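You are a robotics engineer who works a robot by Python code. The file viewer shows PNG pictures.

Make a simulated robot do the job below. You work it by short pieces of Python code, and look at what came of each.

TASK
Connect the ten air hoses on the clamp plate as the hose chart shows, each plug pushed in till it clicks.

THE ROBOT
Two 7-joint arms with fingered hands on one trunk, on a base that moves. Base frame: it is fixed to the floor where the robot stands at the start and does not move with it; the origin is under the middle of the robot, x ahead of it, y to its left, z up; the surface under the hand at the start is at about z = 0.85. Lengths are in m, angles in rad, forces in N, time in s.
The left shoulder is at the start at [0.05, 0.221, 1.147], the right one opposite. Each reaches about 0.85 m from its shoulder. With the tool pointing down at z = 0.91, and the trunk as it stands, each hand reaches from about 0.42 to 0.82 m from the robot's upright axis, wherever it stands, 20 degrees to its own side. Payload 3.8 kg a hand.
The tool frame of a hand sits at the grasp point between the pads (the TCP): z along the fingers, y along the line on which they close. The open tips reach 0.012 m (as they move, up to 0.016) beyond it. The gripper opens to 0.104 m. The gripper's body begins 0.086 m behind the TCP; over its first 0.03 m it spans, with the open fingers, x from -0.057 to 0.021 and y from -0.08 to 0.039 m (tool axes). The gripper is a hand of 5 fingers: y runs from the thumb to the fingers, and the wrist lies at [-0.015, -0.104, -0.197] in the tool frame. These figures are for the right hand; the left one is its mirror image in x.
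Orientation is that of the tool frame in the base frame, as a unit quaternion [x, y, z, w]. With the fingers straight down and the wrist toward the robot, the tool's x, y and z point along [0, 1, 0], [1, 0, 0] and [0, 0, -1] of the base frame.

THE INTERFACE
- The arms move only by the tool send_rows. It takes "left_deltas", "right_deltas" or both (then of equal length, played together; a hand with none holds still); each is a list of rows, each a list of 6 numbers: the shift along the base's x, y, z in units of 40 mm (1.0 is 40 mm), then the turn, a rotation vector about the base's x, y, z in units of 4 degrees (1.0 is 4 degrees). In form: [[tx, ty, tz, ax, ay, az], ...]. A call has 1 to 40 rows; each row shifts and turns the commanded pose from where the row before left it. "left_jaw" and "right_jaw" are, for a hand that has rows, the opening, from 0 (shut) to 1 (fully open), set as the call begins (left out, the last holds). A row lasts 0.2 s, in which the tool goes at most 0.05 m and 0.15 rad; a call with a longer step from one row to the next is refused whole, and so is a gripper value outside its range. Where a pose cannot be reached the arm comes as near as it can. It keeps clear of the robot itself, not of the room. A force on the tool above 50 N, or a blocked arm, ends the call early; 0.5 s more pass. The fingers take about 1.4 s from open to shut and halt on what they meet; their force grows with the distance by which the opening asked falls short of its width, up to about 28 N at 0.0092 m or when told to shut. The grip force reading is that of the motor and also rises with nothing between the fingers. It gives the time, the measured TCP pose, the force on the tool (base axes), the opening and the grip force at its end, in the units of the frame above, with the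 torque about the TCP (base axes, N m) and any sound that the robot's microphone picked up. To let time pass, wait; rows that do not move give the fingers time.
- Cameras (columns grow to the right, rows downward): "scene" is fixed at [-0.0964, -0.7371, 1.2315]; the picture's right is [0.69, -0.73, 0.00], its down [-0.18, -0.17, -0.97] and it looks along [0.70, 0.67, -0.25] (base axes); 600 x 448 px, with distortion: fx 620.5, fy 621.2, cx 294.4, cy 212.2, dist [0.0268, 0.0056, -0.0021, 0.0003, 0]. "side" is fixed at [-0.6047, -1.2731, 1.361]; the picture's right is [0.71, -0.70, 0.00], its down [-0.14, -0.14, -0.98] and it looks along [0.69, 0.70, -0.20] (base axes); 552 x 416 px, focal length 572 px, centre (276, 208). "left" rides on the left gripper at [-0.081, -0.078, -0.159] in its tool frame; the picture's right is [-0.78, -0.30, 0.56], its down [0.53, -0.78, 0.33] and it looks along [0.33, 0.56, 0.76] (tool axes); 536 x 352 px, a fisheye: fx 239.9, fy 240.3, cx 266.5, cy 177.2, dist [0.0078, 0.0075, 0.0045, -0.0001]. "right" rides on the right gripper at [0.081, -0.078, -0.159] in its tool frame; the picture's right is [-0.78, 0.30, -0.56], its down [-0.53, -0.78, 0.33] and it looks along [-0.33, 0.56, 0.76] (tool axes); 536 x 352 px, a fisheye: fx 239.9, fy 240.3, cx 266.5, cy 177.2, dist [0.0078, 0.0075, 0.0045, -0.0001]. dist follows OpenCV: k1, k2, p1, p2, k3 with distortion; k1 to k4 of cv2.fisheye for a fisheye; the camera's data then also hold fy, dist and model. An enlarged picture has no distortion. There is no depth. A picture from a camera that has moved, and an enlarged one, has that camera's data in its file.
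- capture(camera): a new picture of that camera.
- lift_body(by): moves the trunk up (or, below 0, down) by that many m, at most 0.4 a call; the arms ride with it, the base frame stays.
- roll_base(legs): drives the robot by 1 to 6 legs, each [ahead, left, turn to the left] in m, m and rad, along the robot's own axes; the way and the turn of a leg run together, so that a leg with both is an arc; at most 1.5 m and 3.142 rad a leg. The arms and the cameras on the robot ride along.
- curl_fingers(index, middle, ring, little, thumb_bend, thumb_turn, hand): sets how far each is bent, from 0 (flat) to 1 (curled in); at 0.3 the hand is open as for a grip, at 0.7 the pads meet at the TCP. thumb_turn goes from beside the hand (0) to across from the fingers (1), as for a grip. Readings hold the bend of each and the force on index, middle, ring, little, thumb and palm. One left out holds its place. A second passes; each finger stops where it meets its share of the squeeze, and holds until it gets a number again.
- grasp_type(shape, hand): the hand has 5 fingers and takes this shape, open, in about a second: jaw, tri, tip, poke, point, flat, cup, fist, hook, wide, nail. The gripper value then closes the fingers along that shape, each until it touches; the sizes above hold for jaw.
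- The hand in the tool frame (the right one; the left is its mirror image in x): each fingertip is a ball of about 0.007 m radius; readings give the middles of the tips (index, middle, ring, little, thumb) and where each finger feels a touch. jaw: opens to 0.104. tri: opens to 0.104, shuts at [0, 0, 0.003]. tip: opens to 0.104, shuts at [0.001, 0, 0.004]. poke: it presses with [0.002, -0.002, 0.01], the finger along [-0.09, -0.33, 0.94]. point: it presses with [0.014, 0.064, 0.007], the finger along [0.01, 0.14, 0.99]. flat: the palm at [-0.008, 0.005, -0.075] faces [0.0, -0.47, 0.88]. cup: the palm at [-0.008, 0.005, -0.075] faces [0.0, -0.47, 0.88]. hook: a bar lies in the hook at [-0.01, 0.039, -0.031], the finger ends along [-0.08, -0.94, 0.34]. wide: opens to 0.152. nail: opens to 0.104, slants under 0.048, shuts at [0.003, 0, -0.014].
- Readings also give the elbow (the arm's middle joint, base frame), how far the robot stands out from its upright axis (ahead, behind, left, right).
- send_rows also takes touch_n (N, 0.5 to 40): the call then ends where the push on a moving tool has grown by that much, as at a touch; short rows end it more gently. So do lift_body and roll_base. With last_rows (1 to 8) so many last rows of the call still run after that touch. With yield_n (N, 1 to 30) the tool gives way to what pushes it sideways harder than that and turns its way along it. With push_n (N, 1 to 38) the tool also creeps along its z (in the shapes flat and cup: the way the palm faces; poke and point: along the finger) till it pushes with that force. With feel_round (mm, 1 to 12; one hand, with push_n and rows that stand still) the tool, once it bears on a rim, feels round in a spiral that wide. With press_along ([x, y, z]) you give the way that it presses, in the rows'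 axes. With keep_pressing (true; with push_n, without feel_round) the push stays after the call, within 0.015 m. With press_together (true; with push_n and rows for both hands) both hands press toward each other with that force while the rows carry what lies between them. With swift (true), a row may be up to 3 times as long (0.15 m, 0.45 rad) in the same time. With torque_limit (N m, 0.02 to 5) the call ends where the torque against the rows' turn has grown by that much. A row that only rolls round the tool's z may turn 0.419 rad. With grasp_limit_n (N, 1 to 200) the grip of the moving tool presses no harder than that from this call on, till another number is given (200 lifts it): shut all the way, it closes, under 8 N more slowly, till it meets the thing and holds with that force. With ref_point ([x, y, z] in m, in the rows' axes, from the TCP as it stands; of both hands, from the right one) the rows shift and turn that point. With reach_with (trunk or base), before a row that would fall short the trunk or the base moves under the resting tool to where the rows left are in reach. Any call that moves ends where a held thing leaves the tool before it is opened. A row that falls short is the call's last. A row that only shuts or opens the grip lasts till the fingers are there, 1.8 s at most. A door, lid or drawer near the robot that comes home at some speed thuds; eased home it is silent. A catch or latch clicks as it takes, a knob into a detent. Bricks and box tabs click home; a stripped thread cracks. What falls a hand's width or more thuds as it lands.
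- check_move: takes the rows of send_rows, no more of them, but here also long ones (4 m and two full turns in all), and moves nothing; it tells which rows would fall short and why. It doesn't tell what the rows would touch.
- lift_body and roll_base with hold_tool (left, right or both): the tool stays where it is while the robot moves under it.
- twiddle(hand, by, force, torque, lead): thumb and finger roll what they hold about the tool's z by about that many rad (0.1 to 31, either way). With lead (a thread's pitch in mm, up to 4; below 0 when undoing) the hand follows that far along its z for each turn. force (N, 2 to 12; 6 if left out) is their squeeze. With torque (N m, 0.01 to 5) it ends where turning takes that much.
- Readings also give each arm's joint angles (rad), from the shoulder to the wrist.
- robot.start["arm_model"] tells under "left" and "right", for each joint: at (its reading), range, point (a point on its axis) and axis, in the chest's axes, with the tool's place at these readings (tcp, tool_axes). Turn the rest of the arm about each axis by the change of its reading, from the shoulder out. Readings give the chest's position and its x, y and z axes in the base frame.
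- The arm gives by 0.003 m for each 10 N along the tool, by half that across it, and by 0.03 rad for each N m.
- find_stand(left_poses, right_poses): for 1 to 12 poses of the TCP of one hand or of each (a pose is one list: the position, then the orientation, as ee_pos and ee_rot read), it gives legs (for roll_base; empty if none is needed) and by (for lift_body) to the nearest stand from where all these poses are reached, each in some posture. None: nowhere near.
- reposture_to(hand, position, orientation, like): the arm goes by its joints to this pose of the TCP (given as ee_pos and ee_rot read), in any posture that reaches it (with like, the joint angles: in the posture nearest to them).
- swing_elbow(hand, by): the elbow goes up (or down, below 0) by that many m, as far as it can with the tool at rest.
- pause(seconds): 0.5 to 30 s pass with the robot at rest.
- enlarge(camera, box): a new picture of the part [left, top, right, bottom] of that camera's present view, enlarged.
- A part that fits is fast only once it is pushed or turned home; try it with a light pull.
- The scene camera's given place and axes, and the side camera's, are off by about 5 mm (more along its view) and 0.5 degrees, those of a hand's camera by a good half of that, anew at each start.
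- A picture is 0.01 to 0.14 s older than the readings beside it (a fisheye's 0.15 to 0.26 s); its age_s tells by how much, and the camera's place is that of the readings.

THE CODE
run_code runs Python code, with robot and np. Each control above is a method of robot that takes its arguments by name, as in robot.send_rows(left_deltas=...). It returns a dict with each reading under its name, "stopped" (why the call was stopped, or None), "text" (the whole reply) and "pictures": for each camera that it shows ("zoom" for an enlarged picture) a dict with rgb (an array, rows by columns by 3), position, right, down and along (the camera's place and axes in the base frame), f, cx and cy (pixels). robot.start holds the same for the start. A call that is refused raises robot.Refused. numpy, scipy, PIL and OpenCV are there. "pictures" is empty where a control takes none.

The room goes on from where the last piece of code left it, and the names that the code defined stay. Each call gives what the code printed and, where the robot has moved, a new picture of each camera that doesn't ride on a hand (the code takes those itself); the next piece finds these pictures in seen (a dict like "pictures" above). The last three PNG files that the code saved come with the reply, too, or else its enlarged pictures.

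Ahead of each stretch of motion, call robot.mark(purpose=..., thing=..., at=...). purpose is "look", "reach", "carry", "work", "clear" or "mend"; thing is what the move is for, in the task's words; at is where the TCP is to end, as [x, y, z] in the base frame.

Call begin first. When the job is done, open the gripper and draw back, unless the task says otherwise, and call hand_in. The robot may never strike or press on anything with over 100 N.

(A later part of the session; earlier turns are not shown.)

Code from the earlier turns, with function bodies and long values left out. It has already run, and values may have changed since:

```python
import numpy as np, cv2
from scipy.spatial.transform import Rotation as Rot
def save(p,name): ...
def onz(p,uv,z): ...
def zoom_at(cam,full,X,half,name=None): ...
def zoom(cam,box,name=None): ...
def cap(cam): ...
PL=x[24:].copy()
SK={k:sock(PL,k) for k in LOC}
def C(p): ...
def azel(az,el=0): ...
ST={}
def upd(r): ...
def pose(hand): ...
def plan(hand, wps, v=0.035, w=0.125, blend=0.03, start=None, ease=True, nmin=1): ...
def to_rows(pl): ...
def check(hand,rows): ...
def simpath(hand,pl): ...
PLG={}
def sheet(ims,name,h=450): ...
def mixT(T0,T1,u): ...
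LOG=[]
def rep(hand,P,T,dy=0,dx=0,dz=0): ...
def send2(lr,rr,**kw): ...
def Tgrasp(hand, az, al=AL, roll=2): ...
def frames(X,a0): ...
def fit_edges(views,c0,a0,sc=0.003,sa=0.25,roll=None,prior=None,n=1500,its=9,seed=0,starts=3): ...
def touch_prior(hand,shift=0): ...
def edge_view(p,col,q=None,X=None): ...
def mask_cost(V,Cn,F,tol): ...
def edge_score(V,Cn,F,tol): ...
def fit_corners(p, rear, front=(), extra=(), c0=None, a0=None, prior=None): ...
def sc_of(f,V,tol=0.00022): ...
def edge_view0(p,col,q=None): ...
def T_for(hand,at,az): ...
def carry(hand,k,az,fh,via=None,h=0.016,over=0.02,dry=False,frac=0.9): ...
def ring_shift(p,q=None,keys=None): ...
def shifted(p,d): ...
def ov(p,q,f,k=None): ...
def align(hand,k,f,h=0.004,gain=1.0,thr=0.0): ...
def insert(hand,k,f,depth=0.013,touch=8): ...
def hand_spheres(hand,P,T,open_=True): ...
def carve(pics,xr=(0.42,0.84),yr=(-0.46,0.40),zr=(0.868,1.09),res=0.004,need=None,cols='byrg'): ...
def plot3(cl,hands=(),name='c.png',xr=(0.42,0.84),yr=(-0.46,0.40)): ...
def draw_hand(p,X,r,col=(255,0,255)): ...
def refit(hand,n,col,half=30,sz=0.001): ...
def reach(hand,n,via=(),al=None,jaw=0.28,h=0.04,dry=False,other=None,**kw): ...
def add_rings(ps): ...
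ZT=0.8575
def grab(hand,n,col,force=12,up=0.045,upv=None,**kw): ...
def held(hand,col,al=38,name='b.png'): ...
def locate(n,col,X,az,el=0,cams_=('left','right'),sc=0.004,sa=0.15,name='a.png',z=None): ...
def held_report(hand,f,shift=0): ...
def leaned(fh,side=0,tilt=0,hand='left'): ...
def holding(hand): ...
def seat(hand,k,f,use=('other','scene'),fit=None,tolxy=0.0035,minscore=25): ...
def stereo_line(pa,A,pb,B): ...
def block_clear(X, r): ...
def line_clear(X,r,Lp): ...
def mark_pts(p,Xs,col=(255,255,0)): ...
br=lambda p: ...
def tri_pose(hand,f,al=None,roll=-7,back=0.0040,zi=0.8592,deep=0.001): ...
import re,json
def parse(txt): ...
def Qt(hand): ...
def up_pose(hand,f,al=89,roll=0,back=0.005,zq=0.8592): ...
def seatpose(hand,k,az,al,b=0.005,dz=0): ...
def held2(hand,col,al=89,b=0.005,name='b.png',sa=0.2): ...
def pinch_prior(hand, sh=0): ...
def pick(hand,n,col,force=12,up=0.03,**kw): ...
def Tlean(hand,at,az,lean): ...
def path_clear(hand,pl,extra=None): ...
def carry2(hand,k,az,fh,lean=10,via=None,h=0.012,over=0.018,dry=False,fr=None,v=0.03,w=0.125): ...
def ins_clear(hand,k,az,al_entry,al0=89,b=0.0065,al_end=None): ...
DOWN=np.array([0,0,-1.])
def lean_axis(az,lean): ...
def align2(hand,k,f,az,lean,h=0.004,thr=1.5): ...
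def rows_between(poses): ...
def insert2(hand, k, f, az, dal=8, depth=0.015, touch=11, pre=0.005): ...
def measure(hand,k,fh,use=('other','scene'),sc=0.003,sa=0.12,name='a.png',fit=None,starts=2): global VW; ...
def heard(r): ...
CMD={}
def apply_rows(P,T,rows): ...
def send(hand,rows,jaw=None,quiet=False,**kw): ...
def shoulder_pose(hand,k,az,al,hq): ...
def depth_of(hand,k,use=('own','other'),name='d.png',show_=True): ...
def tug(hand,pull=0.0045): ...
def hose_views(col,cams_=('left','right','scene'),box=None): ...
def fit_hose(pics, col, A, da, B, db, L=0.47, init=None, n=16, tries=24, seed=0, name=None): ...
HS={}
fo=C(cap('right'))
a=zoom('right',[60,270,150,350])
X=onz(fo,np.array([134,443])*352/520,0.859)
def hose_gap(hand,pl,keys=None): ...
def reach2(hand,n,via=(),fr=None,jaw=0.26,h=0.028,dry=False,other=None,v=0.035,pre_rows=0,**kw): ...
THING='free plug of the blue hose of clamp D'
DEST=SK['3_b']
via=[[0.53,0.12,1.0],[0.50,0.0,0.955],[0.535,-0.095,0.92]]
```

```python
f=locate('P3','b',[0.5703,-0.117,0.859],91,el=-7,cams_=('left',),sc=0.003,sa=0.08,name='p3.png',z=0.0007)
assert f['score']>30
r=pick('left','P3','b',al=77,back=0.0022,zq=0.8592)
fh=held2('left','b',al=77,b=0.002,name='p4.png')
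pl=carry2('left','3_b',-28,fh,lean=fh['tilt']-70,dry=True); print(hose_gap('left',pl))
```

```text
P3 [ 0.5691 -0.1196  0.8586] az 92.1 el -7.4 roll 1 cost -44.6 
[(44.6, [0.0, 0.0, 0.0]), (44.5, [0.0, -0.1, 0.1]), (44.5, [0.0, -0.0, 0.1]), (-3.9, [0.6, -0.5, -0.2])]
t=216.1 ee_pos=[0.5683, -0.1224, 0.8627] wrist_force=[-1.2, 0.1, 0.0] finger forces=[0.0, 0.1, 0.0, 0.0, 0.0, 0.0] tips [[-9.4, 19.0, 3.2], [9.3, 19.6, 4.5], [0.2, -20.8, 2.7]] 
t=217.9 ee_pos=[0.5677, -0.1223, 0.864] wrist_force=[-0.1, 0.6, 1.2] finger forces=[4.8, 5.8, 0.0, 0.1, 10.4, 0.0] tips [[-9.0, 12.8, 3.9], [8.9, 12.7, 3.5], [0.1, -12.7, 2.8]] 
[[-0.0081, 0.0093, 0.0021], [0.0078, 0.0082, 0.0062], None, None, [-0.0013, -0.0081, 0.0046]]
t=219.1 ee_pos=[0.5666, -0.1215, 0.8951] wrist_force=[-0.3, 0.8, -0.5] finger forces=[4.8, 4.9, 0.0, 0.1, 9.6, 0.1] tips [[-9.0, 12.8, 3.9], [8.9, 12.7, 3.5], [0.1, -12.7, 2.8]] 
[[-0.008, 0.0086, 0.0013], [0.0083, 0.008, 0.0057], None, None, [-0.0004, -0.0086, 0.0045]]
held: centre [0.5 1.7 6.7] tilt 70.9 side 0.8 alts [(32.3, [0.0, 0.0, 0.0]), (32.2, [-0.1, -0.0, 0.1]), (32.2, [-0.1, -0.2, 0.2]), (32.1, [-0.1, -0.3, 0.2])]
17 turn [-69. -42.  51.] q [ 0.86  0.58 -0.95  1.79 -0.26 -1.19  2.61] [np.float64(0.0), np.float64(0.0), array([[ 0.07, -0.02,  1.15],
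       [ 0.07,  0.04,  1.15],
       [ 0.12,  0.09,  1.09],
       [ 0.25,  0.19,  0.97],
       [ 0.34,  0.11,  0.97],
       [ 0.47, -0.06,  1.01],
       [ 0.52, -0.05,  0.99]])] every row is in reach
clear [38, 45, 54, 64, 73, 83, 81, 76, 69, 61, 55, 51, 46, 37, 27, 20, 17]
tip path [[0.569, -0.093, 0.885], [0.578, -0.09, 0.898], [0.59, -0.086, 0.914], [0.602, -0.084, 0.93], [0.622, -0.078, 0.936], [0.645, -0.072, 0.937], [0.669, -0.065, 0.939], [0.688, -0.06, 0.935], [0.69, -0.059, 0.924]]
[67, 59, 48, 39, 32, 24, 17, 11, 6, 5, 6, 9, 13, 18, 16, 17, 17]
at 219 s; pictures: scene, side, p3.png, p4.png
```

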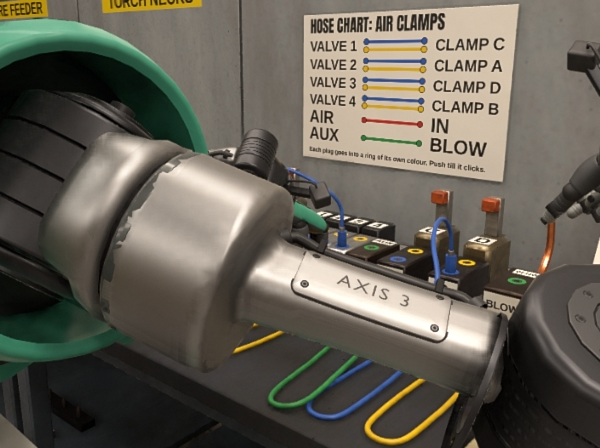

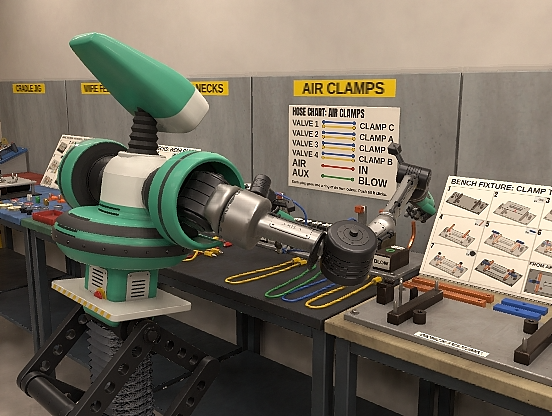

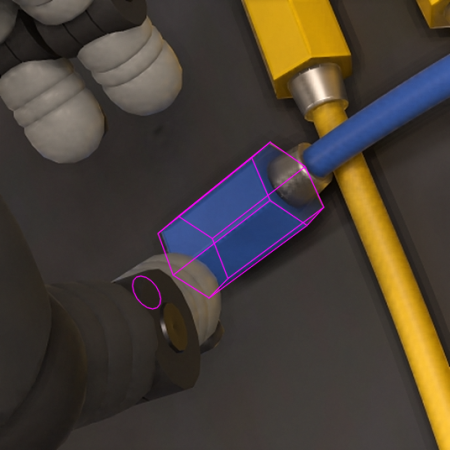

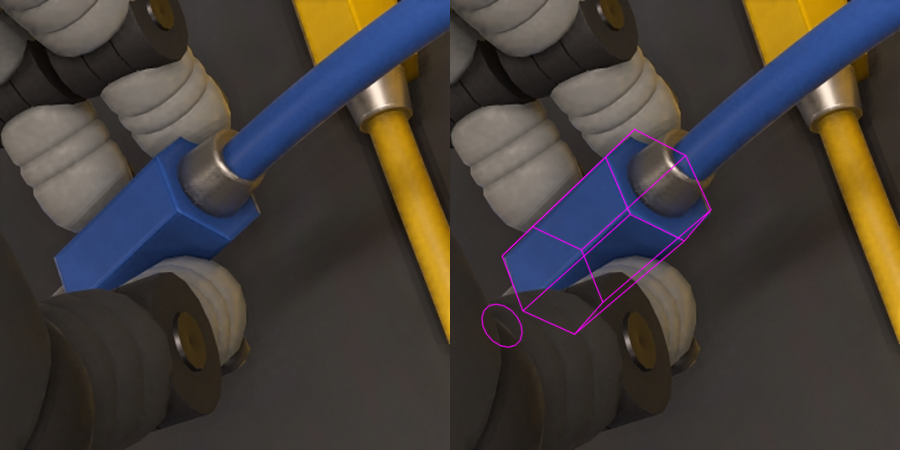

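```python
AZ=-28; K='3_b'
fh['ct']=np.array([0.0015,0,0.0055])
r=carry2('left',K,AZ,fh,lean=2,h=0.008); print(r.get('left_touch'))
f=measure('left',K,fh,use=('other','scene'),name='p5.png',sa=0.15)
```

```text
t=223.1 ee_pos=[0.6895, -0.0585, 0.9486] wrist_force=[-0.5, -0.1, -0.2] finger forces=[5.2, 4.4, 0.0, 0.0, 9.0, 0.1] tips [[-8.2, 11.8, 2.9], [9.0, 11.5, 3.1], [1.8, -12.2, 2.0]] 
[[-0.0071, 0.0072, 0.0019], [0.0065, 0.0094, 0.0107], None, None, [0.0, -0.0066, 0.0042]]
held: centre [2.3 0.6 7.5] tilt 53.8 side 5.7 alts [(37.1, [0.0, 0.0, 0.0]), (36.5, [0.0, 0.0, 0.0])]
own shift [-0.6  0.2] 506 other [ 1.1 -0. ] 826 | tip - socket (mm) [12.7 -3.1  6.2] lean (deg) [15.7 -2.7]
at 223 s; pictures: scene, side, p5.png
```

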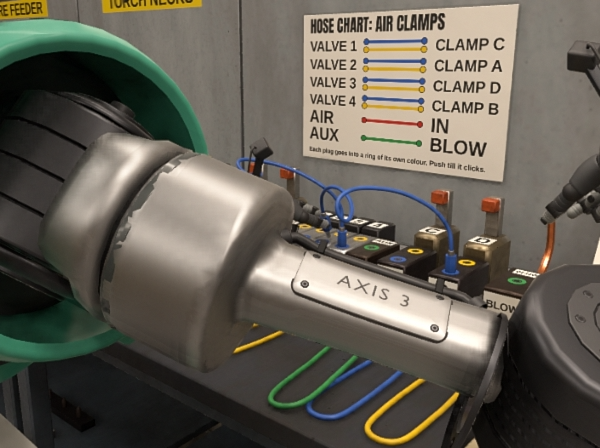

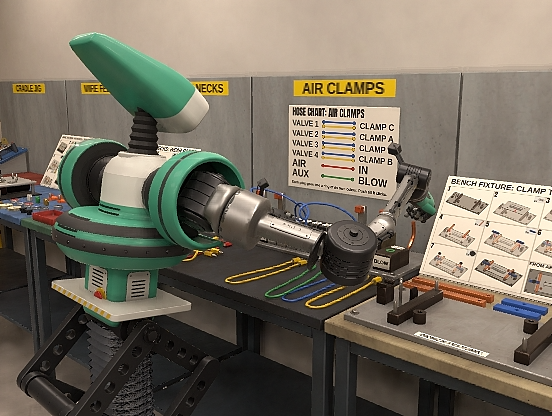

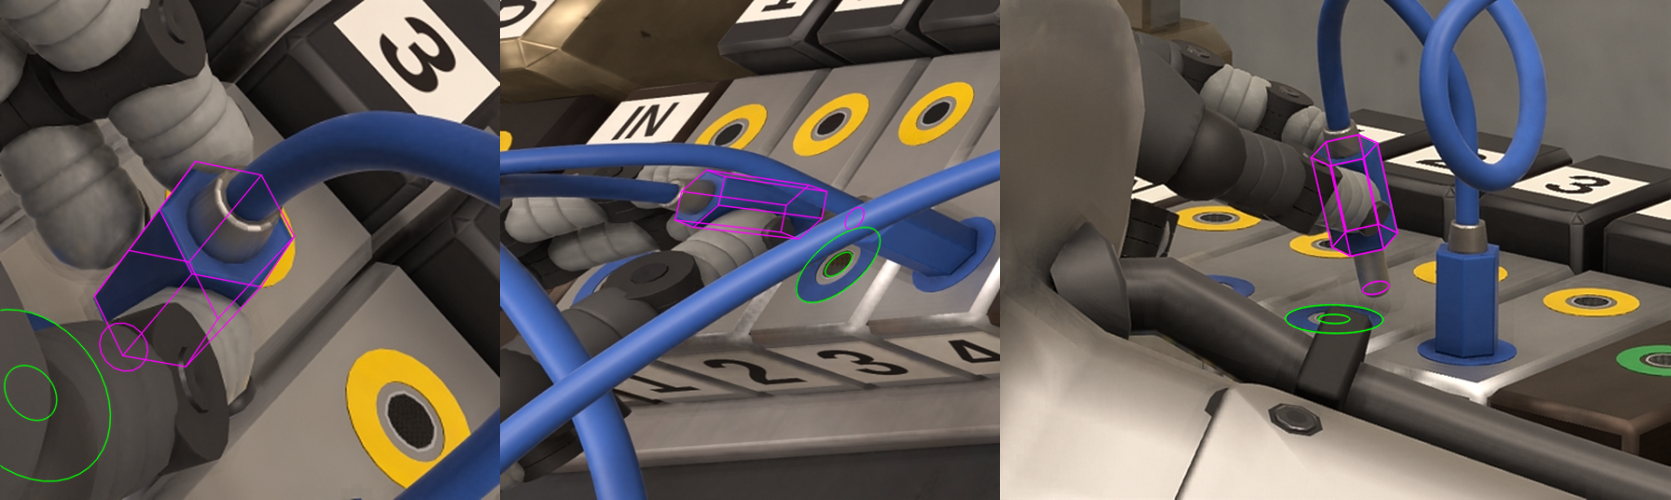

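```python
def seat2(hand,k,f,az,lean=0,use=('other','scene'),dal=0,names=('q1.png','q2.png'),h=0.0045,fit=None):
    P2,T2,tg=align2(hand,k,f,az,lean,h=h)
    if f['score']<25 or not holding(hand): print('UNSURE'); return f,False
    if np.linalg.norm(tg-f['tip'])>0.004 or np.degrees(np.arccos(np.clip(f['ax']@lean_axis(az,lean),-1,1)))>7:
        r=send(hand,to_rows(plan(hand,[(P2,T2)],w=0.09,v=0.012)))
        if r['stopped']: return f,False
        f=measure(hand,k,f,use=use,name=names[0],sc=0.002,sa=0.09,fit=fit)
    e=f['tip']-tg; print('off',np.round(e*1000,1))
    if f['score']<28 or np.linalg.norm(e[:2])>0.0045 or not holding(hand) or f['tip'][2]<SK[k][2]-0.001: print('NOT INSERTED'); return f,False
    r=insert2(hand,k,f,az,dal=dal,pre=0.0035); print(r.get(hand+'_touch'))
    g=dict(f); g['at']=pose(hand)[1].T@DOWN; g['ct']=Qt(hand)+((f['ct']-Qt(hand))@f['at'])*g['at']
    return measure(hand,k,g,use=use,name=names[1],sc=0.003,sa=0.1,fit=fit),True
f=measure('left',K,f,use=('scene',),name='p6.png',sa=0.12)
f,ok=seat2('left',K,f,AZ,lean=0,use=('scene',)); print(ok)
```

```text
held: centre [ 1.1 -5.6  7.2] tilt 41.9 side -3.5 alts [(-17.4, [0.0, 0.0, 0.0]), (-19.2, [2.3, -0.2, -3.3])]
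own shift [-0.6  0.3] 442 | tip - socket (mm) [ 12.7 -14.9   9.4] lean (deg) [ 21.3 -15.8]
UNSURE
False
at 226 s; pictures: p6.png
```

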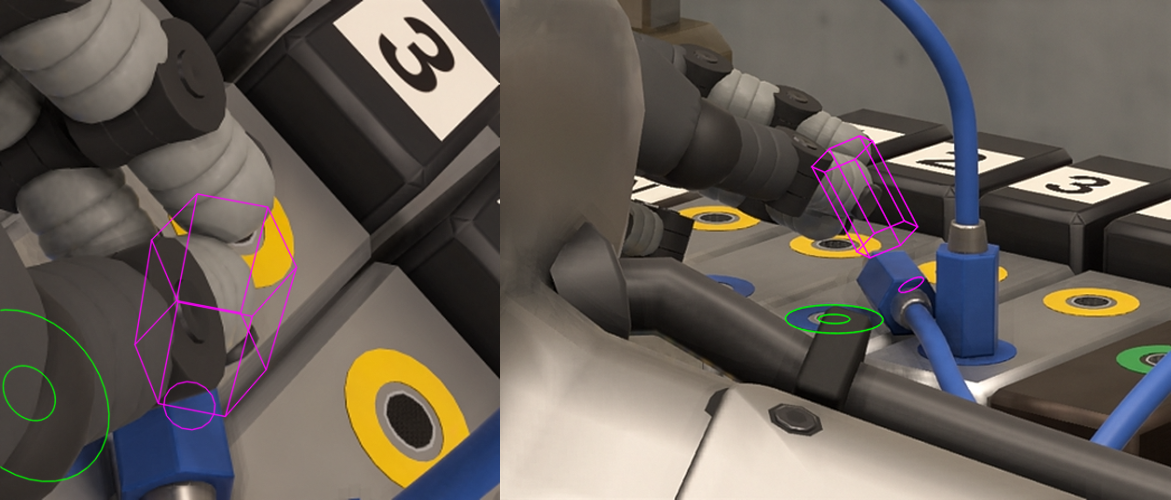

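```python
r=upd(robot.pause(seconds=0.5)) if False else None
pL=cap('left'); pR=cap('right'); a=zoom('scene',[290,170,490,320]); b=zoom_at('right',C(pR),SK['3_b']+[-0.02,-0.02,0],26)
sheet([pL,pR],'q3.png',520); sheet([a,b],'q4.png',560)
```

```text
at 226 s; pictures: q3.png, q4.png
```

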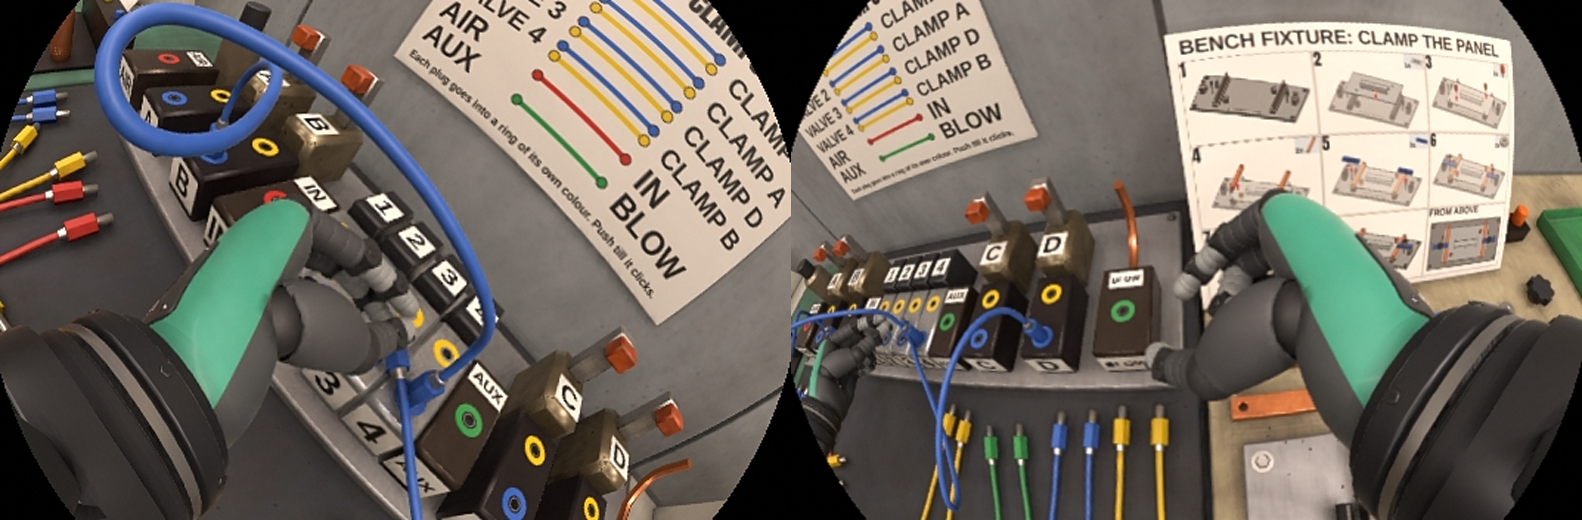

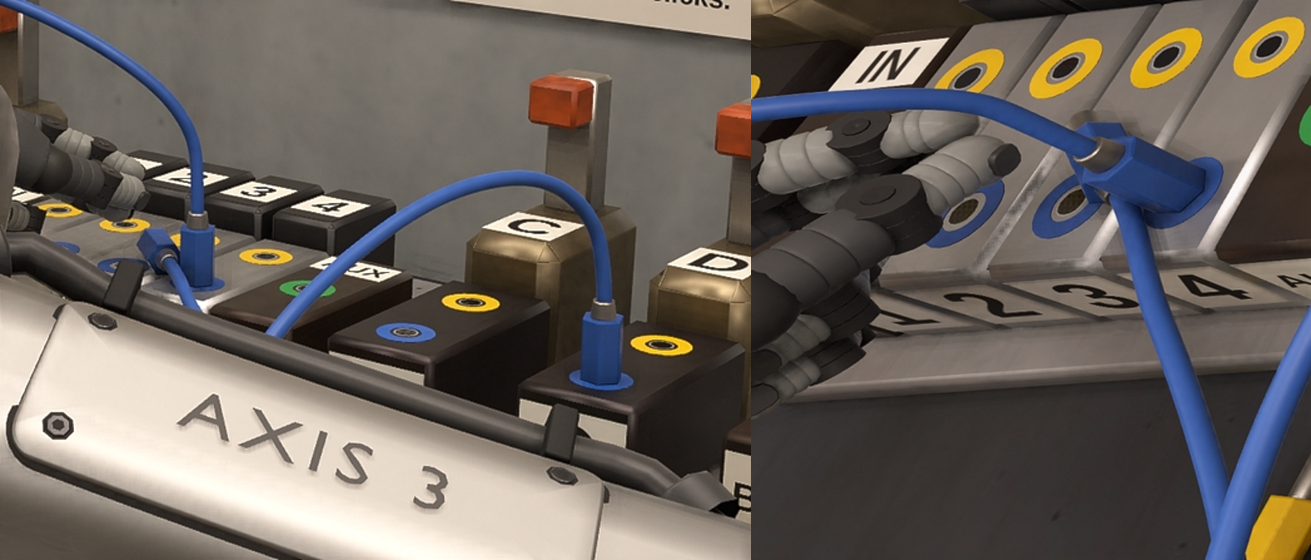

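```python
for i,tx in enumerate(LOG):
    d=parse(tx)
    try:
        ff=json.loads(re.search(r'\[.*\]',d['left_finger forces']).group(0))
        if i>17 and ff[4]>2: print(i,d['t'],d['left_ee_pos'],d['left_wrist_force'],d['left_ft_torque'])
    except Exception as e: pass
f=locate('P3','b',[0.708,-0.072,0.922],28,el=12,cams_=('left','right','scene'),sc=0.005,sa=0.2,name='q5.png')
```

```text
18 90.8 [0.5986, -0.0105, 0.9102] [0.2, -0.7, -0.2] [0.02, 0.01, -0.02]
19 94.2 [0.6915, -0.0922, 0.9594] [-0.7, 0.5, -0.4] [-0.02, -0.02, 0.0]
20 97.6 [0.6887, -0.0924, 0.9511] [0.0, 0.3, -0.3] [-0.02, -0.04, -0.01]
21 99.3 [0.691, -0.0914, 0.9371] [-1.0, 1.1, 5.3] [0.02, -0.01, 0.01]
22 101.1 [0.6899, -0.0873, 0.9233] [-3.8, 8.0, 13.2] [-0.06, 0.1, 0.02]
26 124.3 [0.6205, -0.0894, 0.8662] [0.0, 0.4, 2.8] [0.0, 0.02, -0.01]
27 125.9 [0.6207, -0.0895, 0.9103] [0.0, 0.5, 0.3] [-0.02, 0.0, 0.04]
28 129.7 [0.6848, -0.0532, 0.9572] [0.4, 0.1, -0.8] [0.02, -0.01, -0.03]
32 142.9 [0.7515, -0.1773, 0.9273] [1.5, -1.6, 4.4] [-0.03, -0.05, -0.02]
47 171.1 [0.5751, 0.0029, 0.866] [1.2, 0.0, 4.2] [-0.01, -0.07, 0.0]
51 177.4 [0.5708, 0.0035, 0.8626] [0.4, 1.3, 0.4] [0.01, -0.01, 0.01]
52 178.7 [0.5725, 0.0026, 0.8927] [0.8, 0.0, -0.2] [0.01, 0.0, 0.0]
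53 182.2 [0.6836, 0.1313, 0.9546] [-1.1, 0.1, 0.4] [0.06, 0.0, 0.0]
54 193.9 [0.6881, 0.1299, 0.9482] [-0.2, -0.2, -0.6] [0.04, -0.01, 0.01]
55 199.8 [0.6756, 0.1353, 0.934] [1.8, 2.1, 6.9] [0.04, -0.05, 0.01]
56 201.5 [0.6738, 0.1375, 0.9252] [-1.9, 2.5, 16.2] [0.05, -0.02, 0.01]
57 202.3 [0.6744, 0.1371, 0.9257] [-1.4, 2.9, -1.5] [0.04, 0.06, 0.04]
59 206.1 [0.6776, 0.1331, 0.9436] [-0.3, 0.4, 0.8] [0.02, 0.01, 0.03]
60 207.6 [0.6777, 0.1352, 0.9383] [-1.2, 0.7, 22.6] [0.01, -0.01, -0.06]
61 208.7 [0.6792, 0.1344, 0.9422] [-0.9, 0.5, -0.2] [0.05, 0.04, 0.01]
65 217.9 [0.5677, -0.1223, 0.864] [-0.1, 0.6, 1.2] [0.0, 0.04, -0.01]
66 219.1 [0.5666, -0.1215, 0.8951] [-0.3, 0.8, -0.5] [0.01, 0.0, 0.03]
67 223.1 [0.6895, -0.0585, 0.9486] [-0.5, -0.1, -0.2] [0.03, -0.03, 0.03]
P3 [ 0.7025 -0.0708  0.9182] az 52.1 el -0.2 roll -1 cost 10.0 
[(-10.0, [0.0, 0.0, 0.0]), (-10.1, [-0.0, -0.0, -0.0]), (-11.6, [0.0, -0.1, 0.1]), (-77.2, [-0.8, 0.2, 1.9])]
at 226 s; pictures: q5.png
```

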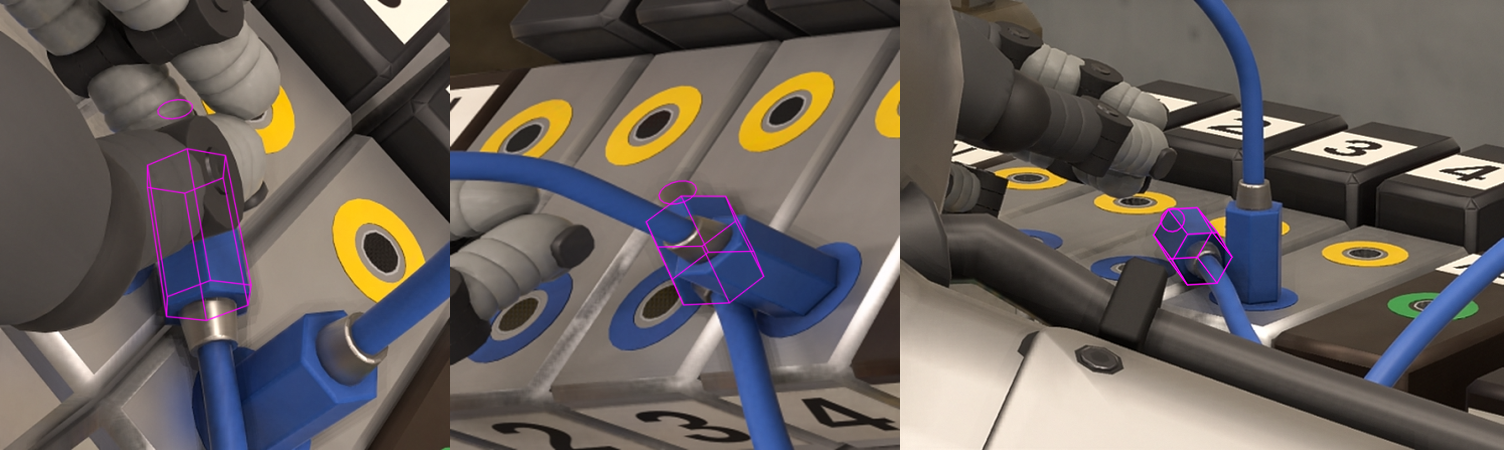

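```python
PLG['P3']['c'][2]=0.9192; PLG['P3']['el']=0
Pg,Tg=up_pose('left',PLG['P3'],al=74,back=0.002,zq=0.9209); P,T=pose('left'); pre=Pg+[0,0,0.026]
wps=[((P+pre)/2+[-0.004,0.012,0.012],mixT(T,Tg,0.5)),(pre,Tg)]
pl=plan('left',wps,v=0.02,w=0.11); o=simpath('left',pl)
print(len(pl[0]),np.round(o[-1][0],2),np.round(o[-1][-1],2).tolist(),check('left',to_rows(pl)).split('\n')[0]); print(path_clear('left',pl)); print(hose_gap('left',pl))
X,r_=hand_spheres('left',Pg,Tg); pl4=np.array([SK['4_b']+[0,0,z] for z in np.linspace(0,0.03,8)]); print('4b gap',line_clear(X,r_,pl4)-0.006)
print([int(1000*(line_clear(*hand_spheres('left',p_,t_),pl4)-0.006)) for p_,t_ in pl[0]])
```

```text
22 [ 1.66  0.53 -1.49  1.29  1.17 -0.99  0.1 ] [[0.07, -0.03, 1.15], [0.07, 0.04, 1.15], [0.15, 0.09, 1.14], [0.34, 0.16, 1.13], [0.43, 0.11, 1.14], [0.59, -0.04, 1.14], [0.63, -0.05, 1.1]] every row is in reach
[12, 13, 15, 19, 23, 28, 32, 32, 33, 34, 35, 34, 33, 32, 31, 31, 30, 30, 29, 29, 29, 29]
[15, 16, 18, 20, 14, 5, -4, -14, -23, -33, -38, -31, -23, -15, -14, -16, -14, -12, -11, -10, -10, -9]
4b gap 0.0070199870631633115
[9, 10, 12, 14, 16, 18, 21, 23, 26, 28, 30, 31, 30, 27, 23, 20, 17, 14, 11, 9, 7, 7]
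at 226 s; pictures: scene, side
```

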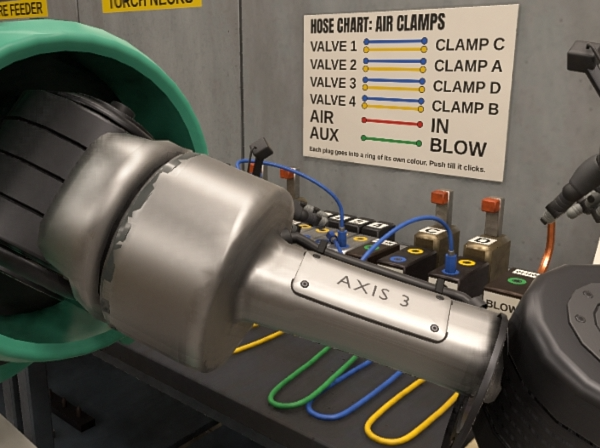

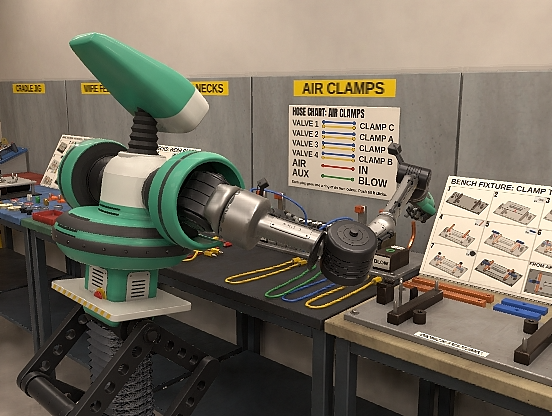

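```python
robot.mark(purpose='mend',thing=THING,at=list(map(float,Pg)))
r=send('left',to_rows(pl),jaw=0.22,touch_n=6)
pR=cap('right'); pL=cap('left'); a=zoom('scene',[230,110,430,260])
sheet([pL,a],'q6.png',500)
f=locate('P3','b',PLG['P3']['c'],52,cams_=('left',),sc=0.004,sa=0.15,name='q7.png',z=0.0007)
```

```text
t=231.3 ee_pos=[0.7014, -0.0721, 0.951] wrist_force=[0.0, 0.8, 0.4] finger forces=[0.1, 0.0, 0.0, 0.1, 0.0, 0.0] tips [[-9.6, 18.9, 3.8], [8.3, 18.7, 3.6], [-0.1, -19.0, 3.1]] 
P3 [ 0.7018 -0.0725  0.9189] az 52.6 el -0.3 roll -1 cost -49.4 
[(49.4, [0.0, 0.0, 0.0]), (49.3, [0.1, 0.0, -0.1]), (48.0, [0.2, 0.1, -0.2]), (47.8, [0.0, 0.0, 0.1])]
at 231 s; pictures: scene, side, q6.png, q7.png
```

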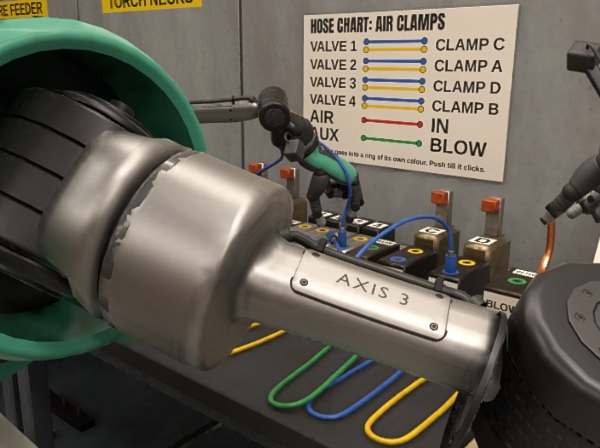

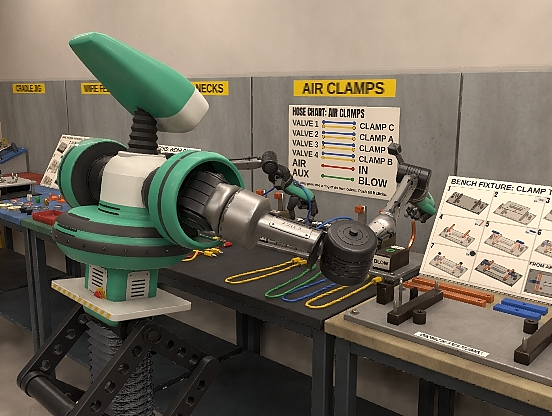

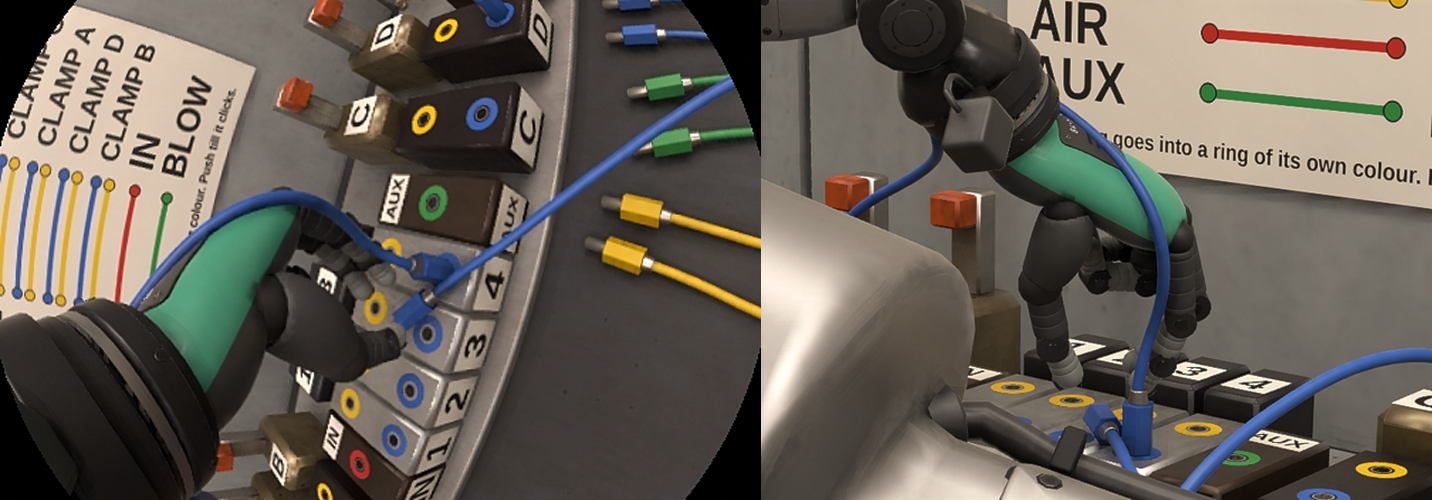

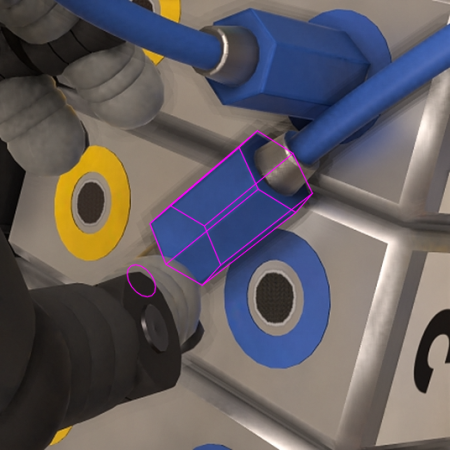

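```python
DONE=['D_b','4_b','B_b']
def plug_gap(hand,P,T,open_=False):
    X,r_=hand_spheres(hand,P,T,open_=open_)
    return min(min(line_clear(X,r_,np.array([SK[k]+[0,0,z] for z in np.linspace(0,0.021,6)]))-0.0055,line_clear(X,r_,np.array([SK[k]+[0,0,z] for z in np.linspace(0.026,0.045,5)]))-0.001) for k in DONE)
def table(hand,k,azs,als=(50,55,60,65)):
    for az in azs:
        print(k,az,[(al,int(1000*block_clear(*[z[27:] for z in hand_spheres(hand,*shoulder_pose(hand,k,az,al,0.025),open_=False)])),int(1000*plug_gap(hand,*shoulder_pose(hand,k,az,al,0.025),True))) for al in als],rep(hand,*shoulder_pose(hand,k,az,55,0.03))[1:2] if rep(hand,*shoulder_pose(hand,k,az,55,0.03)) else None)
table('left','3_b',(-45,-60,-75,-85))
```

```text
3_b -45 [(50, 12, 17), (55, 7, 17), (60, 3, 17), (65, 0, 17)] (0.6,)
3_b -60 [(50, 9, 22), (55, 4, 22), (60, 0, 22), (65, -4, 22)] (0.82,)
3_b -75 [(50, 9, 28), (55, 4, 28), (60, 0, 28), (65, -4, 28)] (0.84,)
3_b -85 [(50, 9, 28), (55, 4, 29), (60, 0, 29), (65, -4, 30)] (0.83,)
at 231 s; pictures: none, as the robot has not moved
```

```python
def pick(hand,n,col,force=13,hold=26,up=0.03,**kw):
    f=PLG[n]; Pg,T=up_pose(hand,f,**kw)
    r=send(hand,to_rows(plan(hand,[(Pg+[0,0,0.012],T),(Pg,T,0.009)],v=0.022)))
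    ff=max(r[hand+'_finger forces'][:5]); rows=[[0]*6 for _ in range(3)]
    if ff>0.6: rows[0][2]=min(0.003,max(r[hand+'_wrist_force'][2],0)/1500+0.0008)/0.04
    r=send(hand,rows,jaw=0.0,grasp_limit_n=force); P,T=pose(hand)
    robot.mark(purpose='carry',thing=THING,at=list(map(float,DEST+[0,0,0.045])))
    r=send(hand,[[0,0,d/0.04,0,0,0] for d in(0.002,0.006,0.011,up-0.019)],grasp_limit_n=hold); print(r.get(hand+'_touch'),r[hand+'_ft_torque'])
    return r
def insert2(hand,k,f,az,dal=8,depth=0.015,touch=11,pre=0.0035,squeeze=13):
    P,T=pose(hand); a=f['ax']; lean=np.degrees(np.arccos(-a[2])); qt=Qt(hand); tipt=f['ct']+0.027*f['at']; Lq=(tipt-qt)@f['at']
    tip0=f['tip']; h=tip0[2]-SK[k][2]; Q0=P+T@qt; lat=T@(qt-(tipt-Lq*f['at']))
    m=SK[k]-[0,0,0.001]; tipA=m-(min(h,0.003)+0.001)/(-a[2])*a
    poses=[(P,T)]
    if np.linalg.norm(tipA-tip0)>0.0008: poses.append((P+tipA-tip0,T))
    PB=P+m-tip0; poses.append((PB,T)); poses.append((PB+[0,0,-(pre-0.001)],T))
    n=max(2,int(np.ceil(max(lean/6,abs(dal)/4)))); side=np.cross(azel(az),DOWN); Qb=Q0+m-tip0+[0,0,-(pre-0.001)]
    Qe=SK[k]+[0,0,Lq-0.0085]+lat*[1,1,0]
    for i in range(1,n+1):
        s=i/n; Ti=Rot.from_rotvec(side*np.radians(dal)*s).as_matrix()@T; poses.append((Qb+(Qe-Qb)*s-Ti@qt,Ti))
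    d=(depth-0.0085)/2; poses+=[(poses[-1][0]+[0,0,-d],Ti),(poses[-1][0]+[0,0,-2*d],Ti)]
    robot.mark(purpose='work',thing=THING,at=list(map(float,poses[-1][0])))
    return send(hand,rows_between(poses),touch_n=touch,grasp_limit_n=squeeze if lean+abs(dal)>8 else 26)
def alpha_of(hand): return np.degrees(np.arccos(-pose(hand)[1][2,2]))
def seat2(hand,k,f,az,al_h=58,al_end=51,use=('other','scene'),names=('q1.png','q2.png'),h=0.0045,fit=None):
    if f['score']<25 or not holding(hand): print('UNSURE'); return f,False
    lean=float(np.clip(f['tilt']-al_h,0,36)); P2,T2,tg=align2(hand,k,f,az,lean,h=h,thr=5)
    if np.linalg.norm((tg-f['tip'])[:2])>0.004 or f['tip'][2]-tg[2]>0.006 or not np.allclose(T2,pose(hand)[1],atol=1e-3):
        r=send(hand,to_rows(plan(hand,[(P2,T2)],w=0.09,v=0.012)))
        if r['stopped']: return f,False
        f=measure(hand,k,f,use=use,name=names[0],sc=0.002,sa=0.09,fit=fit)
    e=f['tip']-tg; print('off',np.round(e*1000,1))
    if f['score']<26 or np.linalg.norm(e[:2])>0.005 or not holding(hand) or f['tip'][2]<SK[k][2]-0.001: print('NOT INSERTED'); return f,False
    r=insert2(hand,k,f,az,dal=max(0,alpha_of(hand)-al_end)); print(r.get(hand+'_touch'))
    g=dict(f); g['at']=pose(hand)[1].T@DOWN; g['ct']=Qt(hand)+((f['ct']-Qt(hand))@f['at'])*g['at']
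    return measure(hand,k,g,use=use,name=names[1],sc=0.003,sa=0.1,fit=fit),True
AZ=-72; K='3_b'
r=pick('left','P3','b',al=74,back=0.003,zq=0.9207,up=0.028)
fh=held2('left','b',al=74,b=0.003,name='q8.png',sa=0.12)
if fh['score']>22 and holding('left'):
    r=carry2('left',K,AZ,fh,lean=np.clip(fh['tilt']-58,0,30),via=[],h=0.008,over=0.008); print(r.get('left_touch'),r['left_ft_torque'])
    f=measure('left',K,fh,use=('other','scene'),name='q9.png',sa=0.15)
    f,ok=seat2('left',K,f,AZ,names=('q10.png','q11.png')); print(ok)
```

```text
t=232.5 ee_pos=[0.6991, -0.0766, 0.9264] wrist_force=[0.1, -0.4, 5.1] finger forces=[4.0, 0.1, 0.0, 0.0, 0.0, 0.0] tips [[-9.6, 18.9, 3.8], [8.3, 18.7, 3.6], [-0.1, -19.0, 3.1]] 
t=233.6 ee_pos=[0.6992, -0.0764, 0.9266] wrist_force=[0.5, 0.9, 1.4] finger forces=[4.0, 2.0, 0.0, 0.1, 5.5, 0.0] tips [[-8.8, 11.8, 3.8], [9.6, 9.9, 4.6], [0.2, -13.6, 3.5]] 
t=235.0 ee_pos=[0.6993, -0.0758, 0.9451] wrist_force=[0.7, -0.2, 0.0] finger forces=[0.0, 0.0, 0.0, 0.1, 0.1, 0.1] tips [[-8.5, 6.1, 4.7], [8.8, 4.2, 3.7], [-0.1, -7.2, 2.6]] ['stopped in row 4 (left hand): the held thing left the tool; the commanded pose is now the measured one']
None [-0.02, -0.02, 0.01]
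held: centre [-0.5 -6.7 12.9] tilt 79.7 side 4.0 alts [(-4.5, [0.0, 0.0, 0.0]), (-5.0, [-0.3, -2.5, 2.1]), (-5.9, [-1.8, -0.5, -0.7]), (-13.8, [0.3, -0.5, 0.4])]
at 235 s; pictures: scene, side, q8.png
```

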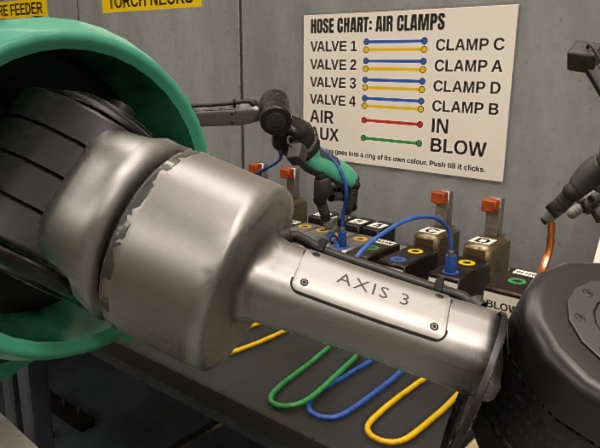

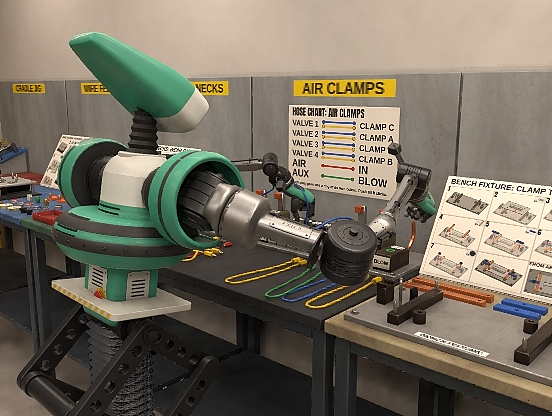

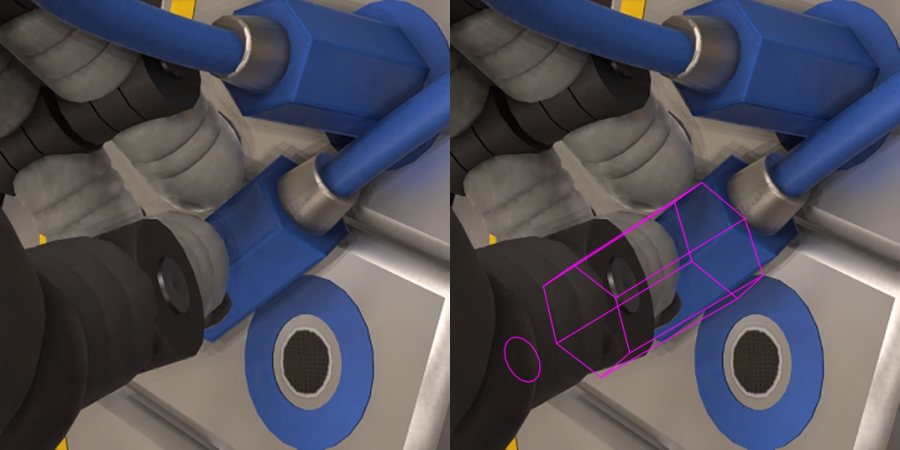

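```python
def up_pose(hand,f,al=88,roll=0,back=0.005,z0=0.85,zi=0.0089):
    el=float(np.clip(-f.get('el',0),0,30)); el=0 if el<4 else el; s=1 if hand=='right' else -1
    T=Tgrasp(hand,f['az'],min(al+el*0.5,98),roll); a=azel(f['az'],-el); zt=z0+0.0075; c=np.r_[f['c'][:2],f['c'][2] if f['c'][2]>zt+0.0015 else zt]
    low=min((T@(np.array([x,0.016,0.0038])-Qt(hand)))[2] for x in(0.009,-0.009))
    Q=c-back*a; Q[2]=max(z0+zi-low,Q[2]-0.001)
    return Q-T@Qt(hand),T
def pick(hand,n,col,force=13,hold=26,up=0.03,**kw):
    f=PLG[n]; Pg,T=up_pose(hand,f,**kw)
    r=send(hand,to_rows(plan(hand,[(Pg+[0,0,0.012],T),(Pg,T,0.009)],v=0.022)))
    ff=max(r[hand+'_finger forces'][:5]); rows=[[0]*6 for _ in range(4)]
    if ff>0.8: rows[0][2]=min(0.002,ff/2200+0.0003)/0.04
    r=send(hand,rows,jaw=0.0,grasp_limit_n=force); P,T=pose(hand); print(r.get(hand+'_touch'))
    ff=r[hand+'_finger forces']
    if ff[4]<7 or min(ff[:2])<2: print('WEAK GRIP'); return None
    robot.mark(purpose='carry',thing=THING,at=list(map(float,DEST+[0,0,0.045])))
    r=send(hand,[[0,0,d/0.04,0,0,0] for d in(0.002,0.006,0.011,up-0.019)],**({'grasp_limit_n':hold} if hold else {})); print(r.get(hand+'_touch'),r[hand+'_ft_torque'])
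    return r
Pg,Tg=up_pose('left',PLG['P3'],al=87,back=0.003,z0=PL[2]); print(Pg)
robot.mark(purpose='mend',thing=THING,at=list(map(float,Pg)))
pl=plan('left',[(Pg+[0,0,0.024],Tg)],v=0.02,w=0.1); print(plug_gap('left',Pg,Tg,True))
r=send('left',to_rows(pl)+[[0]*6],jaw=0.22); _=cap('right')
f=locate('P3','b',PLG['P3']['c']*[1,1,0]+[0,0,0.9192],52,cams_=('left',),sc=0.004,sa=0.15,name='q12.png',z=0.0007)
```

```text
[ 0.70025615 -0.07538108  0.92484348]
0.005217948435086028
t=236.7 ee_pos=[0.6998, -0.0747, 0.9464] wrist_force=[-0.3, 0.4, -3.8] finger forces=[0.0, 0.0, 0.0, 0.0, 0.1, 0.0] tips [[-8.0, 18.2, 3.7], [8.1, 19.5, 3.8], [-0.2, -17.9, 3.1]] 
P3 [ 0.7009 -0.0709  0.9186] az 53.2 el 0.9 roll 61 cost -39.6 
[(39.6, [0.0, 0.0, 0.0]), (39.5, [-0.1, -0.0, 0.2]), (39.3, [0.1, -0.1, 0.0]), (3.4, [-0.1, -0.2, 0.1])]
at 237 s; pictures: scene, side, q12.png
```

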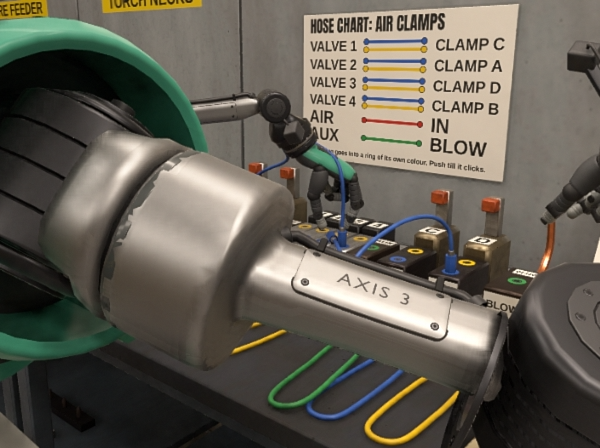

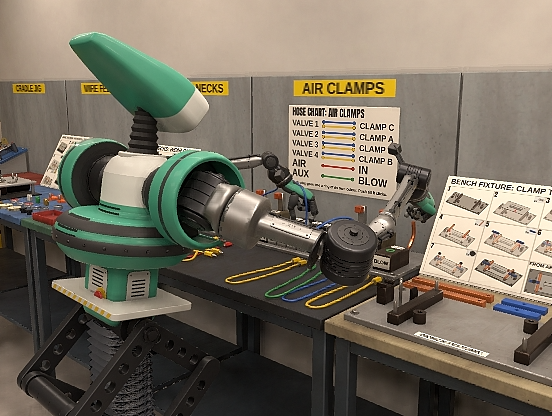

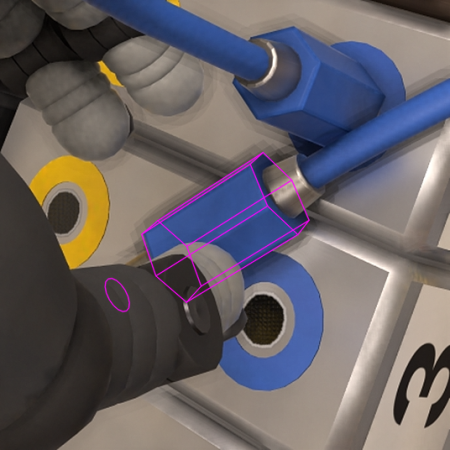

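```python
_plan0=plan if '_plan0' not in globals() else _plan0
def plan(hand,wps,start=None,**kw):
    if start is None and hand in CMD and np.linalg.norm(ST[hand+'_wrist_force'])>=1.8: start=CMD[hand]
    return _plan0(hand,wps,start=start,**kw)
print(CMD['left'][0])
def pick(hand,n,col,force=13,hold=26,lift=(0.002,0.006,0.011,0.011),**kw):
    f=PLG[n]; Pg,T=up_pose(hand,f,**kw)
    r=send(hand,to_rows(plan(hand,[(Pg+[0,0,0.012],T),(Pg,T,0.009)],v=0.022)))
    ff=max(r[hand+'_finger forces'][:5]); rows=[[0]*6 for _ in range(4)]
    if ff>0.8: rows[0][2]=min(0.002,ff/2200+0.0003)/0.04
    r=send(hand,rows,jaw=0.0,grasp_limit_n=force); P,T=pose(hand); print(r.get(hand+'_touch'))
    ff=r[hand+'_finger forces']
    if ff[4]<7 or min(ff[:2])<2: print('WEAK GRIP'); return None
    robot.mark(purpose='carry',thing=THING,at=list(map(float,DEST+[0,0,0.045])))
    r=send(hand,[[0,0,d/0.04,0,0,0] for d in lift],**({'grasp_limit_n':hold} if hold else {})); print(r.get(hand+'_touch'),r[hand+'_ft_torque'])
    return r
r=pick('left','P3','b',al=87,back=0.003,z0=PL[2],lift=(0.002,0.005,0.007),hold=None)
fh=held2('left','b',al=87,b=0.003,name='q13.png',sa=0.12)
```

```text
[ 0.70025615 -0.07538108  0.94884348]
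t=238.0 ee_pos=[0.6986, -0.0751, 0.9247] wrist_force=[-0.4, 0.1, 0.4] finger forces=[0.7, 0.1, 0.1, 0.0, 0.0, 0.0] tips [[-8.0, 18.2, 3.7], [8.1, 19.5, 3.8], [-0.2, -17.9, 3.1]] 
t=239.7 ee_pos=[0.6983, -0.0746, 0.925] wrist_force=[-0.4, -0.8, 1.8] finger forces=[4.2, 3.1, 0.0, 0.0, 7.4, 0.0] tips [[-9.5, 14.3, 3.1], [9.4, 13.9, 2.9], [0.0, -13.8, 3.0]] 
[[-0.0089, 0.0094, 0.0049], [0.0088, 0.0093, 0.0058], None, None, [-0.0003, -0.0078, 0.0066]]
t=241.2 ee_pos=[0.6994, -0.0739, 0.9371] wrist_force=[0.4, -0.1, -1.8] finger forces=[0.3, 1.6, 0.1, 0.0, 1.4, 0.1] tips [[-8.8, 8.0, 4.0], [8.9, 6.4, 3.3], [0.4, -6.1, 3.7]] ['stopped in row 3 (left hand): the held thing left the tool; the commanded pose is now the measured one']
[None, [0.0044, 0.0057, 0.0124], None, None, [0.0003, -0.005, 0.0093]] [0.09, -0.06, 0.05]
held: centre [ 0.6 -2.1 13. ] tilt 90.5 side -1.2 alts [(13.7, [0.0, 0.0, 0.0]), (13.7, [-0.2, 0.1, 0.3]), (13.6, [0.0, -0.0, -0.0]), (13.5, [-0.0, 0.1, 0.1])]
at 241 s; pictures: scene, side, q13.png
```

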